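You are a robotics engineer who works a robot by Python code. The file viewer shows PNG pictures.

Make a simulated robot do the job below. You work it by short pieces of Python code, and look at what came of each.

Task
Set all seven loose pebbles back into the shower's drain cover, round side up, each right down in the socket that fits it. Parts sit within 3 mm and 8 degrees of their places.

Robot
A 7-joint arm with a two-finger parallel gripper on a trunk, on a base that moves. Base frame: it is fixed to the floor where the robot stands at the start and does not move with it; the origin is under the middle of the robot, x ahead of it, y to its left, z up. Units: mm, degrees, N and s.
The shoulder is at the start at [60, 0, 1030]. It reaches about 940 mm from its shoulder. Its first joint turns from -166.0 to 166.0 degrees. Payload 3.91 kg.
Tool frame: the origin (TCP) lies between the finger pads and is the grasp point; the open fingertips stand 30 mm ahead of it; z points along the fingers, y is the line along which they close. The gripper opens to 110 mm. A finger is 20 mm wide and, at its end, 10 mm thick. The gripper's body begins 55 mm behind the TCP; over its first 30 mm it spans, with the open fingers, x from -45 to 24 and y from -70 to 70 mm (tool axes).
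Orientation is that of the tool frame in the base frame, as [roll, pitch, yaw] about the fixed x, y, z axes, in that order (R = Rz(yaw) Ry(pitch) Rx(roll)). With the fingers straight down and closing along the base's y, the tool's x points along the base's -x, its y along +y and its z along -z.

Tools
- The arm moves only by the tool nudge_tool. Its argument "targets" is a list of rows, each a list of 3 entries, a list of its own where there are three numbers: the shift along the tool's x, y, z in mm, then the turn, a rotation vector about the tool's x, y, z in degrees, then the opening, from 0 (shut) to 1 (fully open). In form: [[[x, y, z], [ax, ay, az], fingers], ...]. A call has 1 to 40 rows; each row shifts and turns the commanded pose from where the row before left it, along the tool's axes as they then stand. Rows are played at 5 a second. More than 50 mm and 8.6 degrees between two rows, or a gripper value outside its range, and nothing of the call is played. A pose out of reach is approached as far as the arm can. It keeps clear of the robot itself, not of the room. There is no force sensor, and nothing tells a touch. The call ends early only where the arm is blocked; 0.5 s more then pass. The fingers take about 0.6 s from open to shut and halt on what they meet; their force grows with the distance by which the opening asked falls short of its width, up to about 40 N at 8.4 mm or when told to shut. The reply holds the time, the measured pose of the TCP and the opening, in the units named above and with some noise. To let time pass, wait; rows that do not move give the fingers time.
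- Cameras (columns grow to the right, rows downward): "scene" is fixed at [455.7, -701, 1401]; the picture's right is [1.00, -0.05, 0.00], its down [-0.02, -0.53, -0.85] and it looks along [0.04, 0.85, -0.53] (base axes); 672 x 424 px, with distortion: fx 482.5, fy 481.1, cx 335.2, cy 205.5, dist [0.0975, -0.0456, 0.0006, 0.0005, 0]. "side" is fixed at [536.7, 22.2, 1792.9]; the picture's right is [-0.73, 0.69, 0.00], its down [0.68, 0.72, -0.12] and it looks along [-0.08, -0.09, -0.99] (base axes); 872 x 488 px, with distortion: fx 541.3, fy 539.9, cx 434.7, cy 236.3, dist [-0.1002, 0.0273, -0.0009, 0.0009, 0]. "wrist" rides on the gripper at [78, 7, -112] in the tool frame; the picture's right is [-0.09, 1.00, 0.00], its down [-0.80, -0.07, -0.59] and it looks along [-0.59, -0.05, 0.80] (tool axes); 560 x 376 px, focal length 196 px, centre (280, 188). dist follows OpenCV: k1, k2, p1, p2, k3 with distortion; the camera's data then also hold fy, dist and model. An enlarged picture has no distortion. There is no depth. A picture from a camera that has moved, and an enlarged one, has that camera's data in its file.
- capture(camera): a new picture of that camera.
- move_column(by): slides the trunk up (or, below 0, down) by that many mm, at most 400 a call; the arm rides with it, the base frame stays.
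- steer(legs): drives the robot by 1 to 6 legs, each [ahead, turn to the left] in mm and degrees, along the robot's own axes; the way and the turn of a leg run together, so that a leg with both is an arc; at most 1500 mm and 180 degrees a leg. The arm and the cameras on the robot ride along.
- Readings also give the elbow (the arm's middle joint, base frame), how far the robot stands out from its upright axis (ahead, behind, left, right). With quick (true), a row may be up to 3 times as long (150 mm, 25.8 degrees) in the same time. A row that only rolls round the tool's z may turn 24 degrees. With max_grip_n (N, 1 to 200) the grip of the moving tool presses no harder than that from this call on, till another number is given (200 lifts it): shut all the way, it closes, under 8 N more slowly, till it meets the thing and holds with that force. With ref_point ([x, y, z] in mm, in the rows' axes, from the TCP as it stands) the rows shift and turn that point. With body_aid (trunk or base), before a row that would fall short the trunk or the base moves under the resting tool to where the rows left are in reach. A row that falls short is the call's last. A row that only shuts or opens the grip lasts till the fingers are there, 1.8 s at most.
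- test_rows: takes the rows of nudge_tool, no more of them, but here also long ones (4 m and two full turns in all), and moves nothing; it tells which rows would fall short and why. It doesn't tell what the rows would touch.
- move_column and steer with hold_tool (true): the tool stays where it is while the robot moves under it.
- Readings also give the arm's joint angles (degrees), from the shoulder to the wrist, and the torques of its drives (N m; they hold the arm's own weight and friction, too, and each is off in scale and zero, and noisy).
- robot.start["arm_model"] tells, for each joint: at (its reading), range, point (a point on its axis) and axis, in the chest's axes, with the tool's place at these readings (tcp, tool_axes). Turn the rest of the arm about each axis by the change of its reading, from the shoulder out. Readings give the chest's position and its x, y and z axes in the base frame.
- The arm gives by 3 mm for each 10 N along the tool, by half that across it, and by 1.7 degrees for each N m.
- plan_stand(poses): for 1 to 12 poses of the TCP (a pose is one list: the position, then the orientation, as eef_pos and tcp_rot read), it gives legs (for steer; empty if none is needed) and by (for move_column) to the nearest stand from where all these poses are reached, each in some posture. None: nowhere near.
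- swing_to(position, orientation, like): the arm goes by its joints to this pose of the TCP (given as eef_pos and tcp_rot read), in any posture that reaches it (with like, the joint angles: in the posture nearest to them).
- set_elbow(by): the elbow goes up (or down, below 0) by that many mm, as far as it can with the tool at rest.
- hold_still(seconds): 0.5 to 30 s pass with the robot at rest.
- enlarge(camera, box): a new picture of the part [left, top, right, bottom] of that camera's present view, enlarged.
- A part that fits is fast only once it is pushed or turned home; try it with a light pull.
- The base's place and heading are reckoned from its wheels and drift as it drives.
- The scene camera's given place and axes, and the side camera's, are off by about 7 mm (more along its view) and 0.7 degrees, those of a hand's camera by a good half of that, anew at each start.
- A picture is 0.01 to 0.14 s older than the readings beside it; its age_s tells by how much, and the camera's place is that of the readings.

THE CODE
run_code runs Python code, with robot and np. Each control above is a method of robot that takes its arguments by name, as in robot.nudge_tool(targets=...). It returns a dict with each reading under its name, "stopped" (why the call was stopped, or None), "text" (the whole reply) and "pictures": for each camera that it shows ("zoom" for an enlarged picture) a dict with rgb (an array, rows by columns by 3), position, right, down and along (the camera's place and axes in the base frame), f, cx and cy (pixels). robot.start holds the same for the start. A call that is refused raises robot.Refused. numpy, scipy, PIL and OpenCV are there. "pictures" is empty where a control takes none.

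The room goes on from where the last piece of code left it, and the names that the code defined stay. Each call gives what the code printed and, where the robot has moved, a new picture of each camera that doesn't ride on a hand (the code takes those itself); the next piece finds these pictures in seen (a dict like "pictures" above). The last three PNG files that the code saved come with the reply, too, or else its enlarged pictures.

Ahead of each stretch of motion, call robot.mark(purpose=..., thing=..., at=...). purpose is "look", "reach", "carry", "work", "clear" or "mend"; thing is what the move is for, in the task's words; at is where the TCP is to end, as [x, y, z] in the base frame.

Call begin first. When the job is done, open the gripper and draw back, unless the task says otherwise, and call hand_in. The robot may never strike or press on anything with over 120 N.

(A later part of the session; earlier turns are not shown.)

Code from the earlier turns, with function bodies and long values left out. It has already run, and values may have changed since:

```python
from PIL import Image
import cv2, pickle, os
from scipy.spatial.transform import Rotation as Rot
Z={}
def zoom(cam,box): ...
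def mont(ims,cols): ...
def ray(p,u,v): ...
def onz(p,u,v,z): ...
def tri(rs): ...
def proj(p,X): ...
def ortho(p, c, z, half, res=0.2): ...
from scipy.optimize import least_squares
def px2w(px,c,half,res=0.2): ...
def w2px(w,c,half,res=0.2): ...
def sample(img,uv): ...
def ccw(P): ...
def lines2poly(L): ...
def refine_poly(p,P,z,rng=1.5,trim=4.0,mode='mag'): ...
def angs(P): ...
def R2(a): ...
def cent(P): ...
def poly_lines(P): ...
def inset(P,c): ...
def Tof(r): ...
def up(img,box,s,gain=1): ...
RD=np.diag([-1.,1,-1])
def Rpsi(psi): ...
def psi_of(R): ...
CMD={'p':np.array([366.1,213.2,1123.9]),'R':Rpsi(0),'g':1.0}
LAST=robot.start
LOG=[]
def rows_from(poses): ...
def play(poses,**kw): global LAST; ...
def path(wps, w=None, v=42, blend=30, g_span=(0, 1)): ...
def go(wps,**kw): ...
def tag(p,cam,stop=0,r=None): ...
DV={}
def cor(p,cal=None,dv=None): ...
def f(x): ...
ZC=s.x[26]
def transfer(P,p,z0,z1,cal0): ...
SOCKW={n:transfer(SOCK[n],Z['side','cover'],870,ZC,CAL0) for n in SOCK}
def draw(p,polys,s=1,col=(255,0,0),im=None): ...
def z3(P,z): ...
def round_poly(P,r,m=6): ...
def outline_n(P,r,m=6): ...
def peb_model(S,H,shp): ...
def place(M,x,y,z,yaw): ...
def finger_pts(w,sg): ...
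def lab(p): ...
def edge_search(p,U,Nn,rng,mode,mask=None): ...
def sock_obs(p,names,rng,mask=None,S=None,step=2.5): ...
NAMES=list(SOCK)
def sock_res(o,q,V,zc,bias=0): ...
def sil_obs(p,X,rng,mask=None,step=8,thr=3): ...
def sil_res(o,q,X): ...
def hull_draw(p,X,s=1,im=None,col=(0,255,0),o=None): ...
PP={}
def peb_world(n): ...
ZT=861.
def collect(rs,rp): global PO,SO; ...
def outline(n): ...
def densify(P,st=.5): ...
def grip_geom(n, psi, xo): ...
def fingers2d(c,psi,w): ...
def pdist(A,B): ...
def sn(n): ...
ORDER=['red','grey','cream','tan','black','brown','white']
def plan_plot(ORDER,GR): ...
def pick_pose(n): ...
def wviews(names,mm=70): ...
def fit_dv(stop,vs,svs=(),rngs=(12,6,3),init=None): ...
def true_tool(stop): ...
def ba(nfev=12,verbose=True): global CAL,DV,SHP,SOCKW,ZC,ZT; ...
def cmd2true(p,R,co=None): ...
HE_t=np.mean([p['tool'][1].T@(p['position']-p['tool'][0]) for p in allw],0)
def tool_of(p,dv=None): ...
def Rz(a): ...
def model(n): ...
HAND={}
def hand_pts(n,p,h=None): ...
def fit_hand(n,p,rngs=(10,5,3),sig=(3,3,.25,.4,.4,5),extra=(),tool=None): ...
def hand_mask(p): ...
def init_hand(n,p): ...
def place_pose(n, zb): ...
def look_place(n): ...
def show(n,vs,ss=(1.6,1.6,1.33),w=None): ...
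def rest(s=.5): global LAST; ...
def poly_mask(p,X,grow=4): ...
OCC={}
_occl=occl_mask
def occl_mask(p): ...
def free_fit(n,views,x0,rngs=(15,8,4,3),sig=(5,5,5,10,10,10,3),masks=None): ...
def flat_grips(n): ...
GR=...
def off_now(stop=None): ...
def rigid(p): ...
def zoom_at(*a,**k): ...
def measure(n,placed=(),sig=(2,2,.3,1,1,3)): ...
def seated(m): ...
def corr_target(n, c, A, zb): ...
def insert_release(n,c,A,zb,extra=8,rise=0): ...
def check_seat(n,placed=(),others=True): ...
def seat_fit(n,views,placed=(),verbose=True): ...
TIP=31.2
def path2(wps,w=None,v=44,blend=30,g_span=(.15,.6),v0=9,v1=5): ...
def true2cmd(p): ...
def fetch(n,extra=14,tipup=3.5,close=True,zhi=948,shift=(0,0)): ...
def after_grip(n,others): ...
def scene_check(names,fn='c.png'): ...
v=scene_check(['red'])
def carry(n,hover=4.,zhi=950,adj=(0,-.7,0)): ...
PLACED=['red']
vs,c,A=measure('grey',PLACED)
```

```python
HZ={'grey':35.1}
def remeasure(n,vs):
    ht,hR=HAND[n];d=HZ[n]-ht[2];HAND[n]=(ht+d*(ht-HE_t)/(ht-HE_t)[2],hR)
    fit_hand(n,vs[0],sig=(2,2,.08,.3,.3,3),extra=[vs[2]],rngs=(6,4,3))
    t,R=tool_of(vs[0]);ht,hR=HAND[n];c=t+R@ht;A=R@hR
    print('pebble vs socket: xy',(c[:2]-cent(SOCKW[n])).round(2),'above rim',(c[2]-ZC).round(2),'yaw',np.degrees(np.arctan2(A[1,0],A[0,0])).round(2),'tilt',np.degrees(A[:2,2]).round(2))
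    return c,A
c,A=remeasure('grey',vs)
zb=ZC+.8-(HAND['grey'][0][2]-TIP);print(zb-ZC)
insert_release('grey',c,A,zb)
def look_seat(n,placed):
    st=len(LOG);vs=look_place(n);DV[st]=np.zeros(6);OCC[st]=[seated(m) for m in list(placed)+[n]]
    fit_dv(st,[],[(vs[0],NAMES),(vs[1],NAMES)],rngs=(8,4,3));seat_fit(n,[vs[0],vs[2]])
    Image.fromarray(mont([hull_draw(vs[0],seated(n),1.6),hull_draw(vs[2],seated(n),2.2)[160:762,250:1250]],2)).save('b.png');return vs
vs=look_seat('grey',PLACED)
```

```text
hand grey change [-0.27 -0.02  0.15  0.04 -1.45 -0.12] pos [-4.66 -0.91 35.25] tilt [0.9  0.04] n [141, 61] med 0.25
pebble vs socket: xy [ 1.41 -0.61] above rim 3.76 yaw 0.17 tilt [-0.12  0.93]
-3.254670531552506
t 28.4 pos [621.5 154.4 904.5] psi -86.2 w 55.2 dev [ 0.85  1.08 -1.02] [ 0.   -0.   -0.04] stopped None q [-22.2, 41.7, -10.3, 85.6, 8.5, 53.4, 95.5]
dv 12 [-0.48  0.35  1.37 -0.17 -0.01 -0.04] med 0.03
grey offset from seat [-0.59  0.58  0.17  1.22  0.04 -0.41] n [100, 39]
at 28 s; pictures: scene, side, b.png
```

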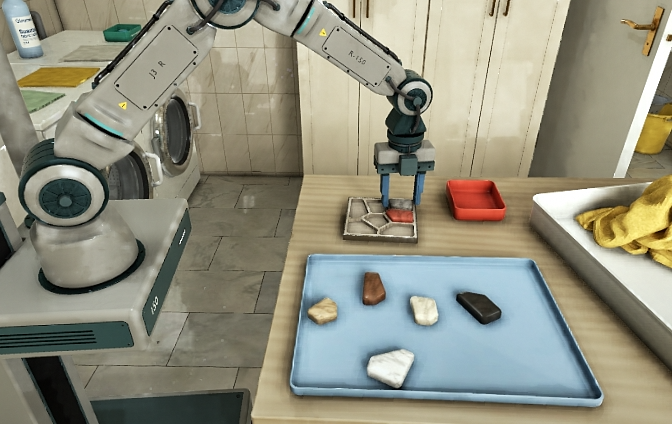

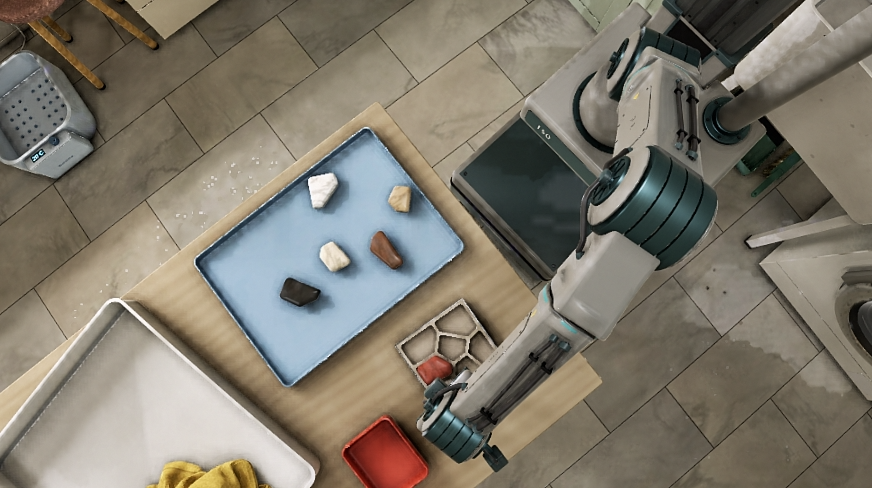

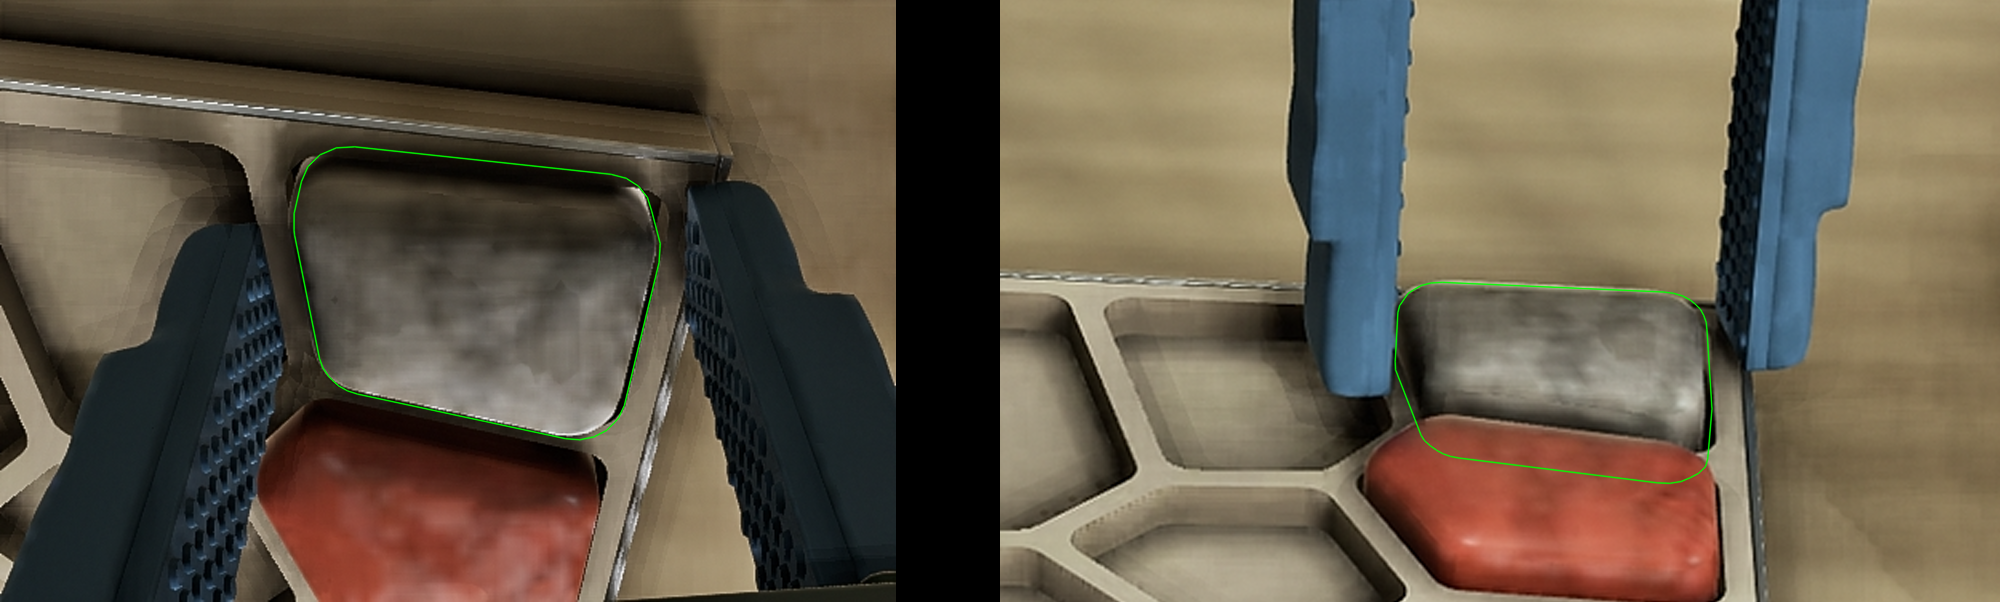

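```python
PLACED=['red','grey']
def after_grip(n,others):
    st=len(LOG);b,vs=wviews(others);g1=zoom_at('wrist',np.r_[PP[n][:2],ZT+7],130,b);g2=zoom_at('scene',np.r_[PP[n][:2],ZT+7],100);DV[st]=np.zeros(6)
    if vs:fit_dv(st,vs,rngs=(10,5,3))
    print('others seen',[m for _,m in vs]);init_hand(n,g1);HZ[n]=HAND[n][0][2];fit_hand(n,g1,rngs=(16,8,4,3),sig=(3,3,.08,.2,.2,5))
    X=hand_pts(n,g1);Image.fromarray(mont([hull_draw(g1,X,1.5),hull_draw(g2,X,1.33)],2)).save('a.png');return g1,g2
fetch('cream',tipup=3.8)
g1,g2=after_grip('cream',['tan','black','brown','white'])
```

```text
cream target [ 605.9 -151.3  898. ] -15.7 w 49.0 rows 15
t 32.3 pos [ 607.2 -151.7  896.6] psi -15.8 w 48.2 dev [ 1.27 -0.44 -1.38] [ 0.03  0.1  -0.07] stopped None q [18.4, 40.2, 4.2, 89.4, -3.5, 50.6, 2.8]
dv 13 [-0.71  0.27  1.62  0.26  0.04 -0.13] med 0.23
others seen ['brown', 'white']
hand cream change [ 0.42 -0.63 -1.46 -0.   -0.03  0.48] pos [-1.96  1.2  33.36] tilt [0.18 0.23] n [112] med 0.14
at 32 s; pictures: scene, side, a.png
```

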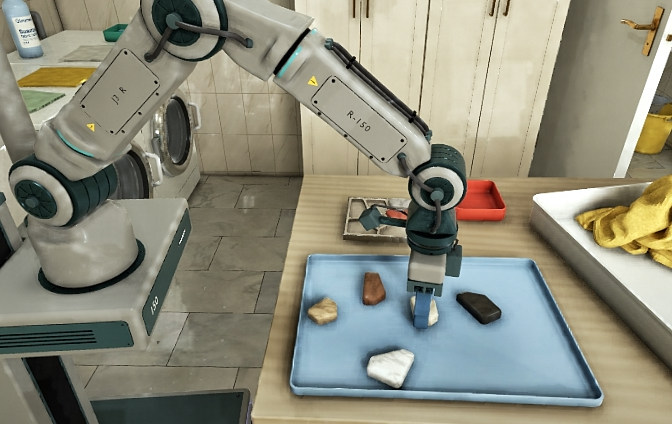

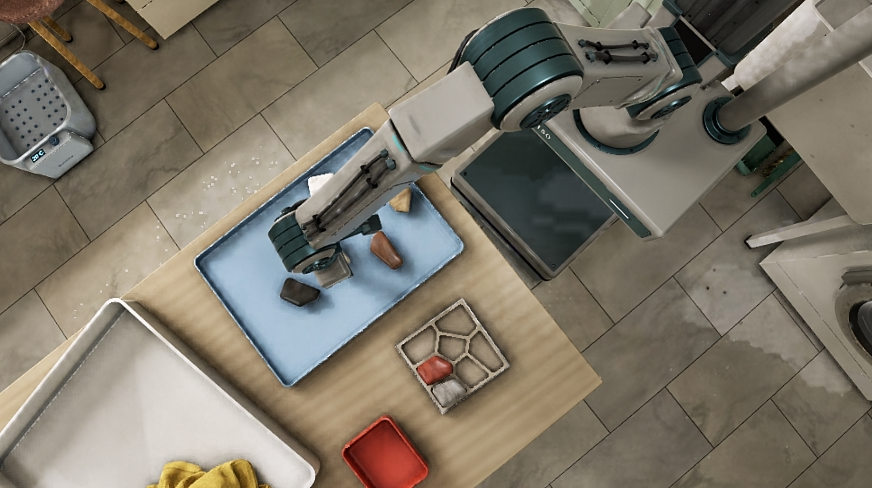

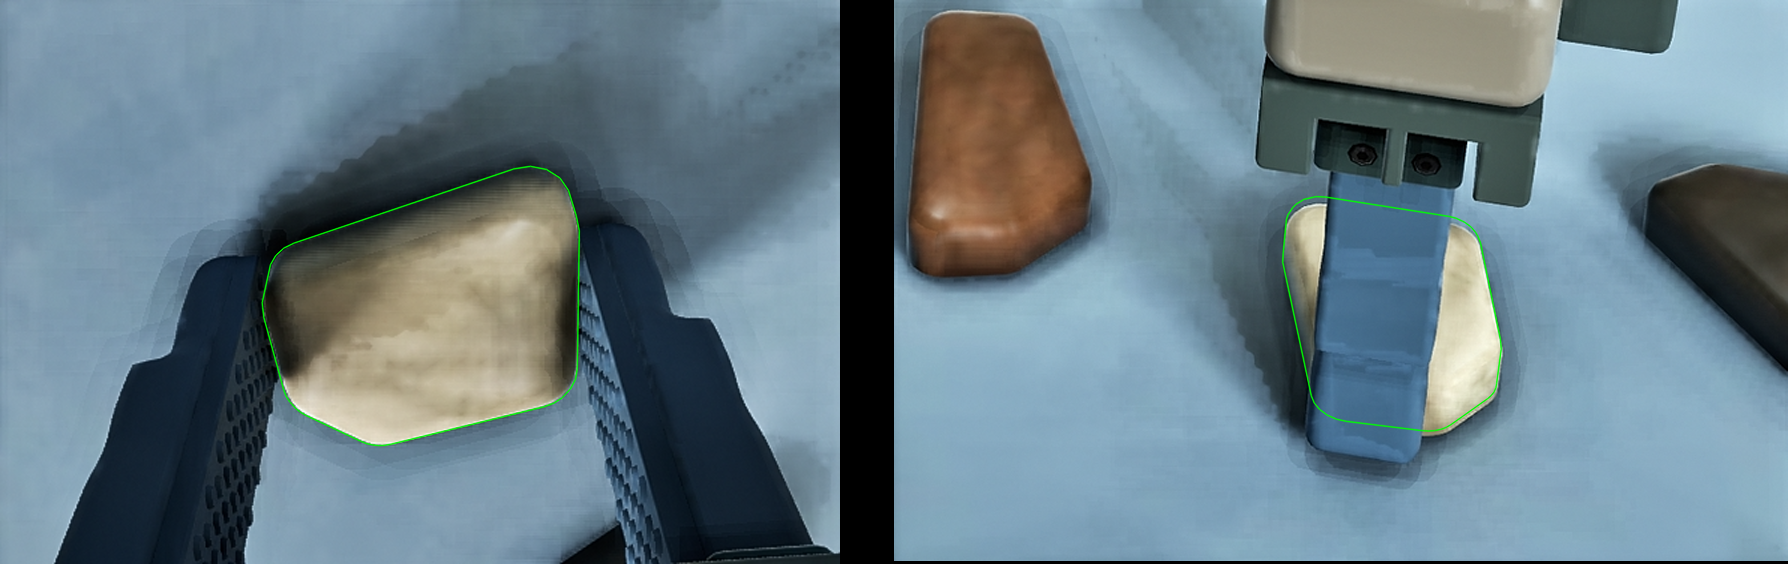

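```python
def robf(r,s):return np.sign(r)*s*np.sqrt(np.log1p((r/s)**2))
def fit_hand(n,p,rngs=(10,5,3),sig=(3,3,.25,.4,.4,5),extra=(),tool=None):
    t,R=tool_of(p);M=model(n);h0=HAND[n];x=np.zeros(7)
    def H(x):return h0[0]+x[:3],Rot.from_rotvec(x[3:6],degrees=True).as_matrix()@h0[1]
    def X(x):ht,hR=H(x);return (M@hR.T+ht)@R.T+t
    for rng in rngs:
        os_=[sil_obs(v,X(x),rng,hand_mask(v),step=5) for v in [p]+list(extra)]
        s=least_squares(lambda x:np.concatenate([robf((sil_res(o,cor(o['p']),X(x))+.5-(x[6] if o['p']['cam']=='wrist' else 0))*.5,max(.6,rng/6)) for o in os_]+[x/np.r_[sig,1.]]),x);x=s.x
    HAND[n]=H(x);print('hand',n,'change',x.round(2),'pos',HAND[n][0].round(2),'tilt',np.degrees(HAND[n][1][:2,2]).round(2),'n',[len(o['E']) for o in os_],'med',np.median(np.abs(s.fun)).round(2))
    return os_
init_hand('cream',g1);fit_hand('cream',g1,rngs=(12,6,3),sig=(3,3,.08,.2,.2,5))
carry('cream',adj=(-.3,-.5,0))
def measure(n,placed=(),sig=(2,2,.15,.7,.7,3)):
    st=len(LOG);vs=look_place(n);DV[st]=np.zeros(6)
    OCC[st]=[hand_pts(n,vs[0])]+[seated(m) for m in placed]
    fit_dv(st,[],[(vs[0],NAMES),(vs[1],NAMES)],rngs=(10,6,3))
    fit_hand(n,vs[0],sig=sig)
    fit_hand(n,vs[0],sig=(2,2,.3,.3,.3,3),extra=[vs[2]],rngs=(5,3))
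    t,R=tool_of(vs[0]);ht,hR=HAND[n];c=t+R@ht;A=R@hR
    print('pebble vs socket: xy',(c[:2]-cent(SOCKW[n])).round(2),'above rim',(c[2]-ZC).round(2),'yaw',np.degrees(np.arctan2(A[1,0],A[0,0])).round(2),'tilt',np.degrees(A[:2,2]).round(2))
    show(n,vs);return vs,c,A
vs,c,A=measure('cream',PLACED)
```

```text
hand cream change [-0.45 -0.67 -0.    0.01 -0.02  0.39  0.88] pos [-2.83  1.15 34.82] tilt [0.17 0.24] n [110] med 0.12
to [568.9 149.5 912.7] -7.7 13
t 35.3 pos [568.2 150.9 911.3] psi -7.7 w 48.2 dev [-0.74  1.43 -1.36] [-0.1   0.01  0.04] stopped None q [-10.7, 34.5, 7.9, 97.7, -6.1, 48.2, 29.2]
dv 14 [ 0.04  0.46  0.73 -0.16  0.12 -0.12] med 0.23
hand cream change [-0.03  0.07 -0.01 -0.   -0.27 -0.22  1.08] pos [-2.86  1.21 34.8 ] tilt [0.44 0.23] n [148] med 0.08
hand cream change [ 0.29  0.02 -0.46 -0.03 -0.06 -0.04  0.78] pos [-2.56  1.23 34.34] tilt [0.51 0.2 ] n [148, 43] med 0.12
pebble vs socket: xy [-0.9   1.05] above rim 3.9 yaw 0.14 tilt [-0.5  0.5]
at 35 s; pictures: scene, side, b.png
```

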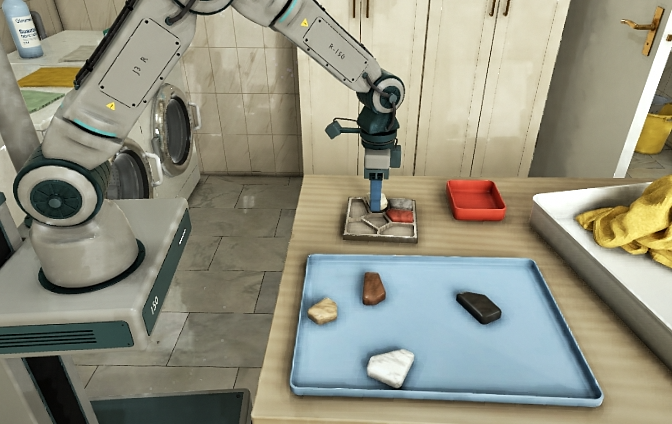

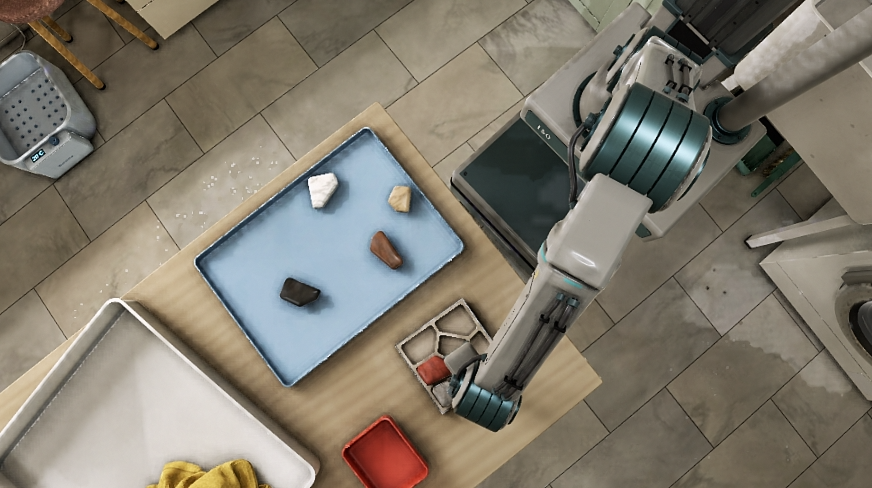

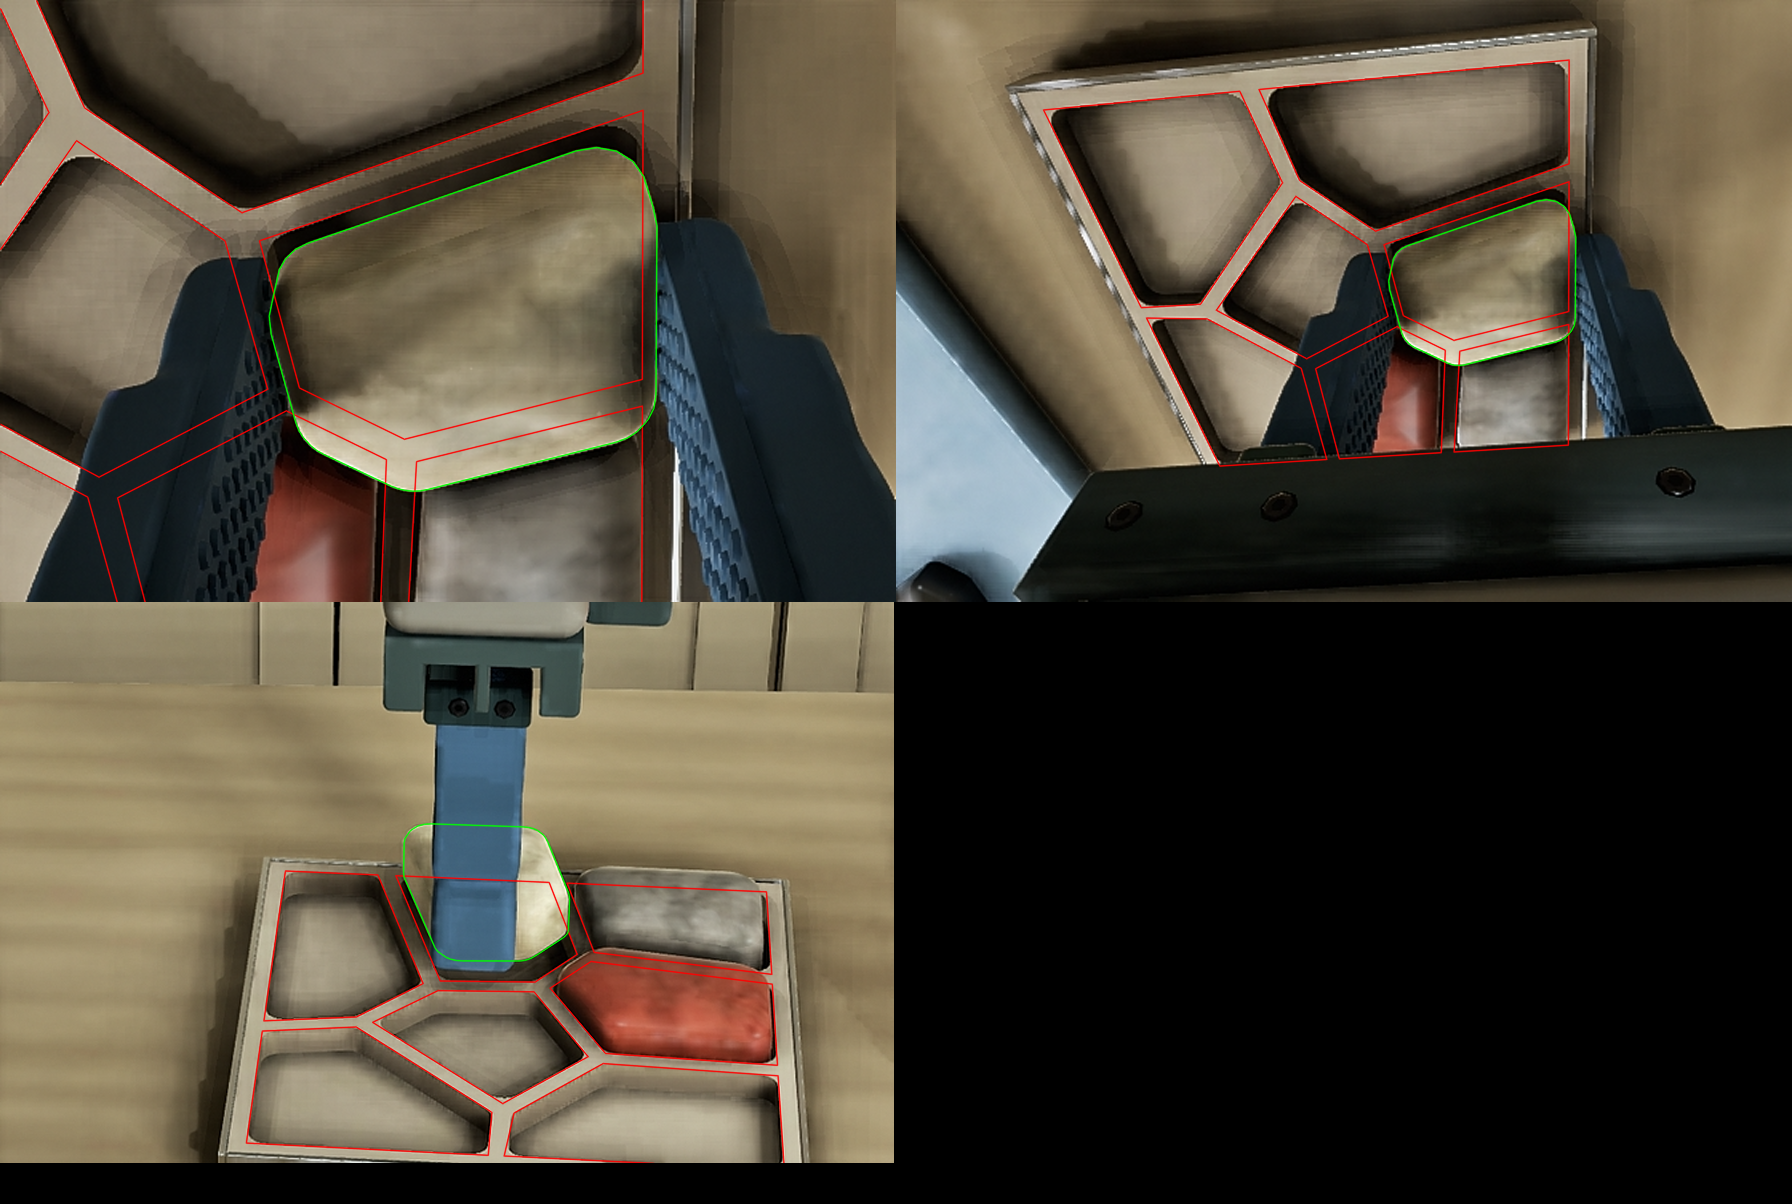

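```python
insert_release('cream',c,A,ZC+.8-(HAND['cream'][0][2]-TIP))
vs=look_seat('cream',PLACED)
PLACED=['red','grey','cream']
# tray rim beside the tan pebble
ta=zoom_at('scene',[440,-150,870],100);tb=Z['side','tan'];tw=Z['w1','tan']
c_,ps_,w_=pick_pose('tan')
ims=[]
for v,s in((ta,1.3),(tb,1.),(tw,1.5)):
    ims.append(draw(v,[z3(P,z) for P in fingers2d(c_,ps_,w_+8) for z in(ZT+4,ZT+15)],s))
Image.fromarray(mont(ims,2)).save('a.png')
```

```text
t 36.8 pos [571.6 148.3 907. ] psi -7.7 w 56.1 dev [ 1.77 -0.13  0.57] [-0.1   0.01  0.17] stopped None q [-10.5, 35.1, 7.8, 97.6, -6.2, 47.7, 29.0]
dv 15 [-1.41  1.11 -0.05 -0.14  0.06 -0.03] med 0.02
cream offset from seat [ 0.24 -0.33  0.4  -0.74 -0.8  -0.73] n [103, 23]
at 37 s; pictures: scene, side, b.png, a.png
```

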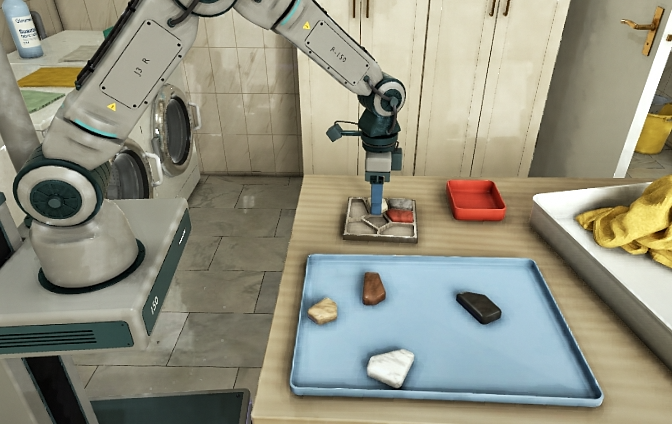

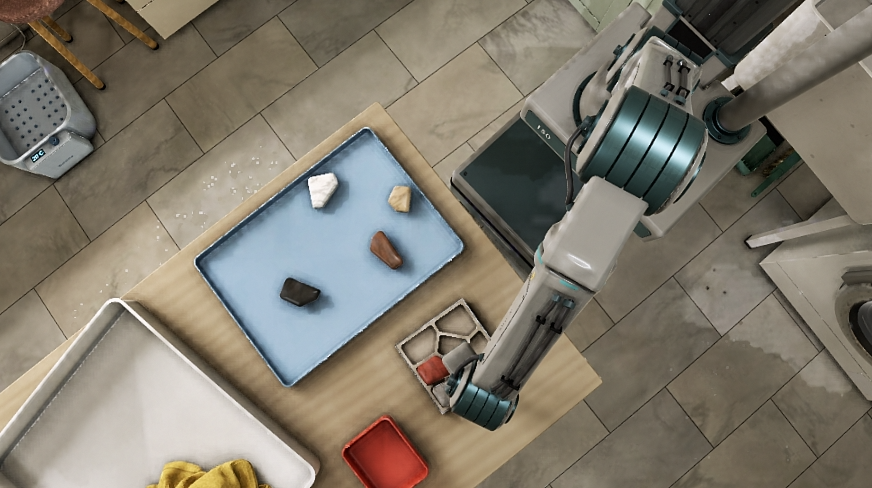

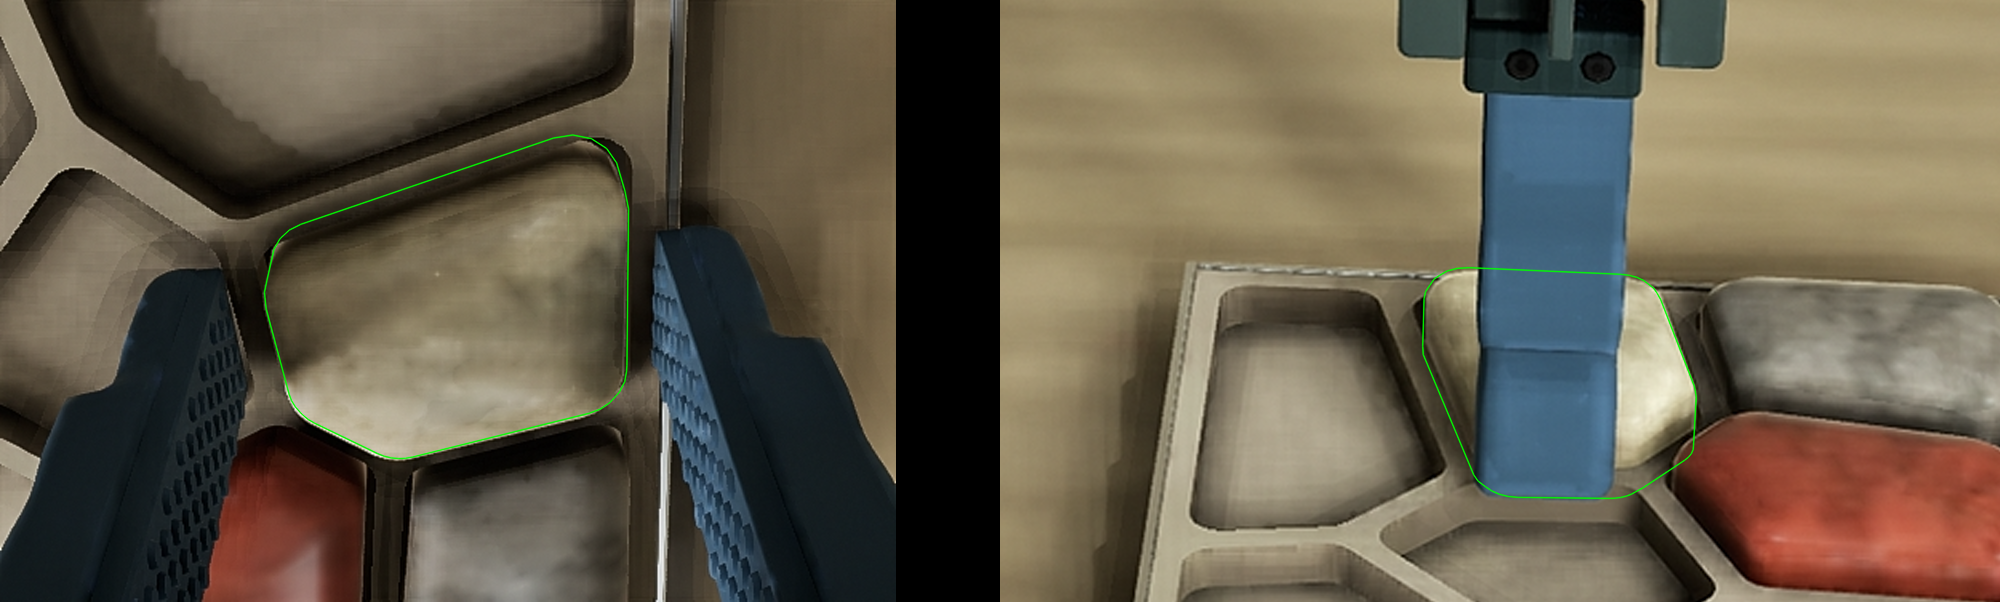

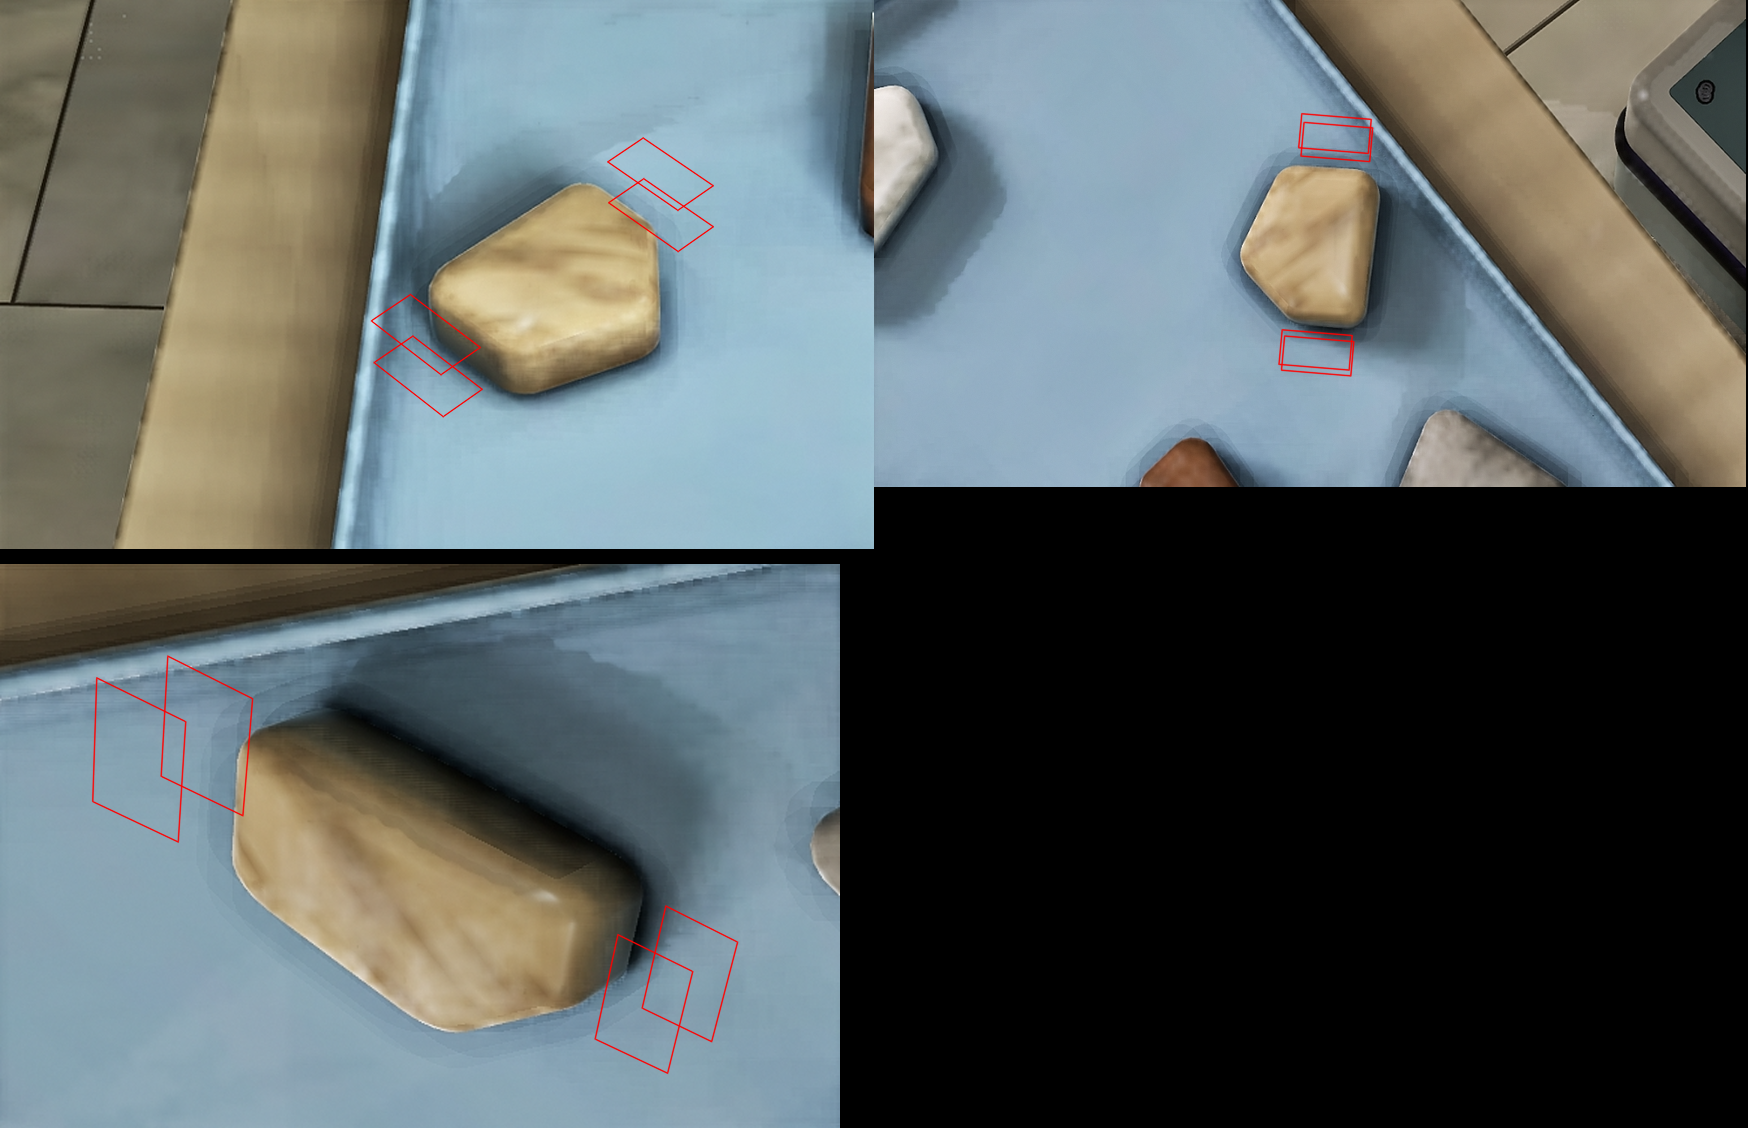

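```python
GR['tan']=(39.4,-1.5)
c_,ps_,w_=pick_pose('tan');sh=R2(ps_)@[0,2.0];tt=np.r_[c_+sh,ZT+TIP+3.8]
robot.mark(purpose='reach',thing='tan pebble',at=[float(x) for x in tt])
p=CMD['p'];h=true2cmd(tt+[0,0,19])
play(path2([(p[0],p[1],948,psi_of(CMD['R'])),(h[0],h[1],948,ps_),(*h,ps_)],w=w_+9.5,blend=26))
b,vs=wviews(['tan','brown','white','black'],75);print([n for _,n in vs]);st=len(LOG);fit_dv(st,vs,rngs=(10,5,3));print(off_now())
tv=[p for p,n in vs if n=='tan'][0];ta=zoom_at('scene',[445,-150,880],100)
tp,tR=true_tool(st)
F=fingers2d(tp[:2],psi_of(tR),LAST['width'])
Image.fromarray(mont([hull_draw(tv,peb_world('tan'),1.6,draw(tv,[z3(P,z) for P in F for z in(ZT+4,ZT+15,tp[2]-TIP)],1.6)),draw(ta,[z3(P,z) for P in F for z in(ZT+15,tp[2]-TIP)],1.5)],2)).save('a.png')
print('true xy - wanted',(tp[:2]-tt[:2]).round(2))
```

```text
t 39.7 pos [ 457.4 -143.9  915.9] psi -46.9 w 54.9 dev [ 0.23 -0.   -1.04] [ 0.   -0.   -0.02] stopped None q [14.7, 21.4, -6.1, 120.0, 3.7, 38.8, 23.5]
['tan', 'brown']
dv 16 [-0.75  0.93  1.36 -0.15  0.29 -0.05] med 0.23
(array([-0.516837  ,  0.92775333,  0.32357517]), np.float64(-0.06660837937859299))
true xy - wanted [-0.48  0.71]
at 40 s; pictures: scene, side
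```

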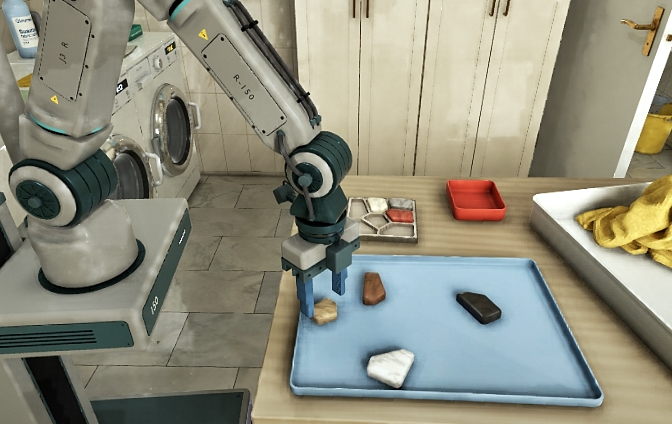

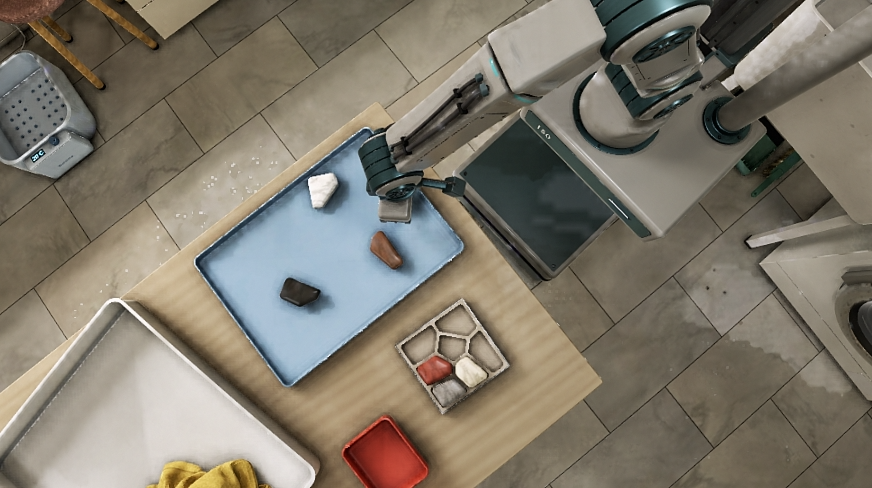

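View /workdir/runs/start0/a.png

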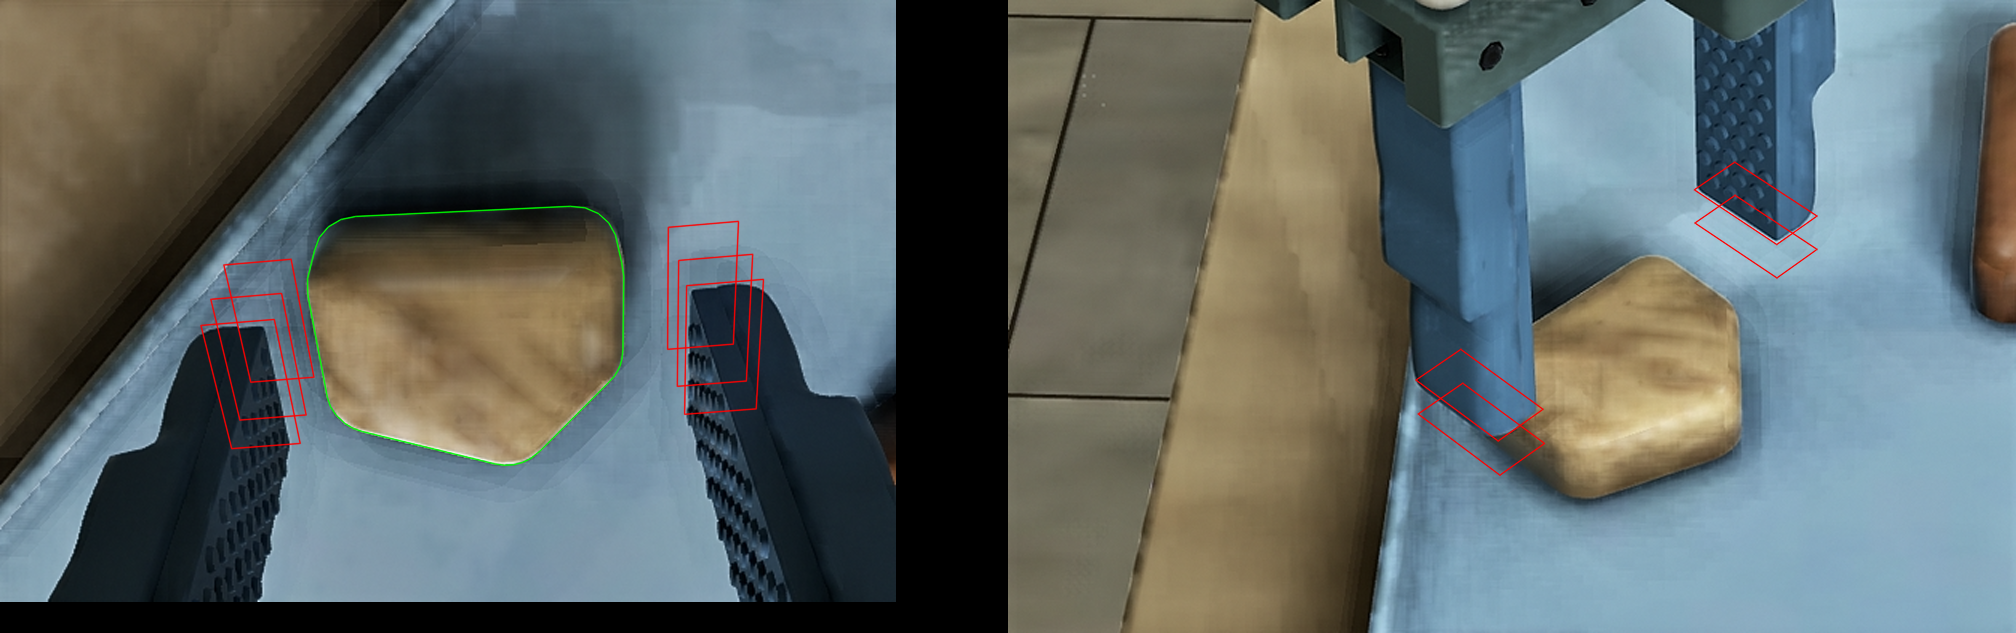

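```python
off,_=off_now();tgt=tt-off
P=path2([(*tgt,ps_)],v=12,v0=7,v1=4);P+=[(tgt,Rpsi(ps_),P[-1][2]),(tgt,Rpsi(ps_),0.)]
play(P,max_grip_n=20)
g1,g2=after_grip('tan',['black','brown','white'])
```

```text
t 41.3 pos [ 457.8 -142.7  899.2] psi -46.9 w 44.0 dev [0.15 1.9  1.12] [ 0.   -0.   -0.02] stopped None q [14.9, 23.5, -5.9, 120.4, 4.1, 36.2, 23.3]
dv 17 [-0.86  0.18  3.94 -0.14  1.71 -0.42] med 0.21
others seen ['brown']
hand tan change [-0.74  1.31 -0.01 -0.    0.01 -1.1   1.87] pos [-3.95 -0.94 39.72] tilt [ 1.  -1.3] n [90] med 0.24
at 41 s; pictures: scene, side, a.png
```

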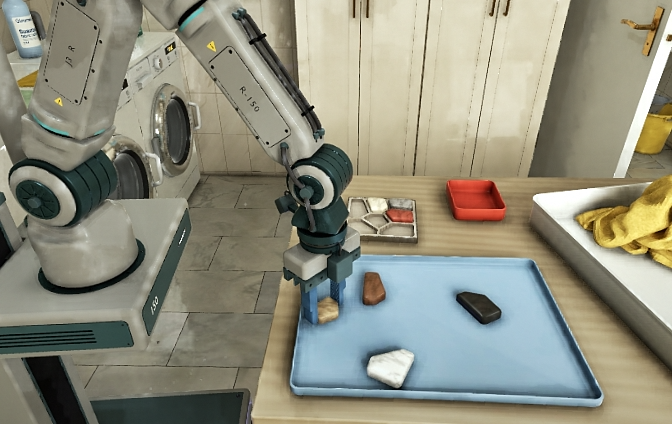

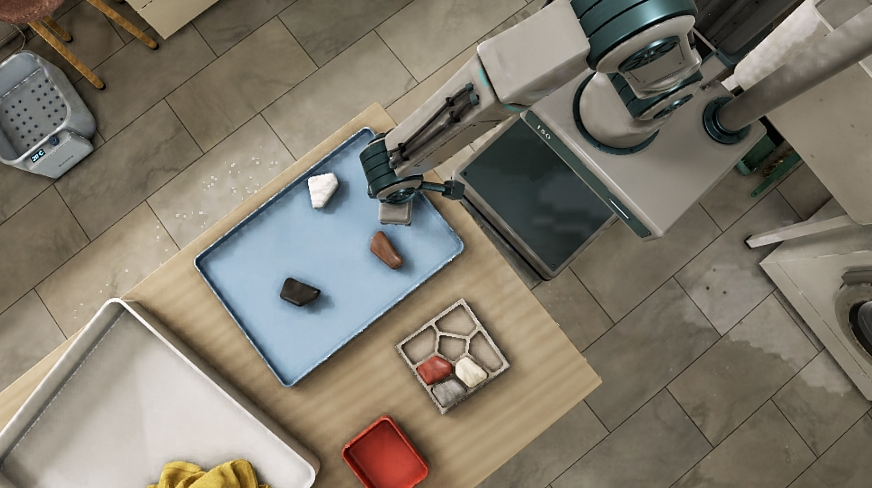

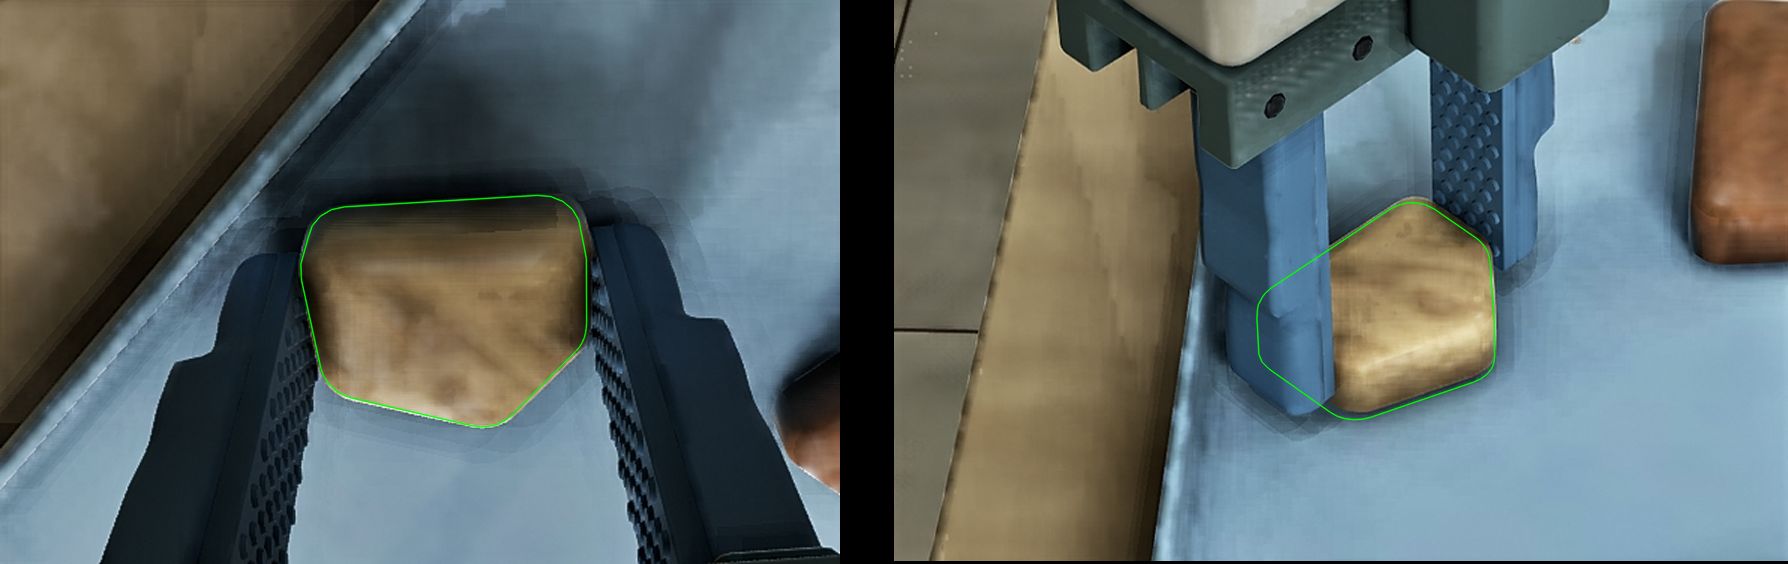

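```python
def fit_dv(stop,vs,svs=(),rngs=(12,6,3),init=None):
    cp,cR,mp,mR=LOG[stop-1];ep,eR=cmd2true(cp,cR)
    x0=np.r_[ep-mp+[0,.5,0],Rot.from_matrix(eR@mR.T).as_rotvec(degrees=True)*.5];DV[stop]=x0.copy();V=np.concatenate([SOCKW[n] for n in NAMES])
    for rng in rngs:
        os_=[(sil_obs(p,peb_world(n),rng,occl_mask(p)),peb_world(n)) for p,n in vs]
        so=[sock_obs(p,ns,rng,occl_mask(p)) for p,ns in svs];sc=max(.7,rng/4)
        f=lambda x:np.concatenate([robf(sil_res(o,cor(o['p'],None,{stop:x}),X)+.3,sc)*.25 for o,X in os_]+[robf(sock_res(o,cor(o['p'],None,{stop:x}),V,ZC),sc)*.6 for o in so]+[(x-x0)/np.r_[.8,.8,.5,.15,.15,.15]])
        s=least_squares(f,DV[stop]);DV[stop]=s.x
    print('dv',stop,s.x.round(2),'true-cmd',(mp+s.x[:3]-cp).round(2),'med',np.median(np.abs(s.fun)).round(2),'n',len(s.fun))
g1,g2=after_grip('tan',['black','brown','white'])
fit_hand('tan',g1,sig=(2,2,.3,.3,.3,3),extra=[g2],rngs=(5,3))
Image.fromarray(mont([hull_draw(g1,hand_pts('tan',g1),1.5),hull_draw(g2,hand_pts('tan',g1),1.33)],2)).save('a3.png')
```

```text
dv 17 [ 0.23 -1.01 -0.45 -0.02 -0.02  0.03] true-cmd [0.38 0.89 0.66] med 0.06 n 99
others seen ['brown']
hand tan change [-0.37  2.45 -0.    0.    0.02 -1.    0.13] pos [-1.17 -0.72 35.32] tilt [-0.08  0.07] n [95] med 0.16
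hand tan change [ 0.15  0.07 -0.22  0.06  0.02 -0.08  0.07] pos [-1.02 -0.65 35.1 ] tilt [-0.1   0.13] n [94, 49] med 0.12
at 41 s; pictures: a.png, a3.png
```

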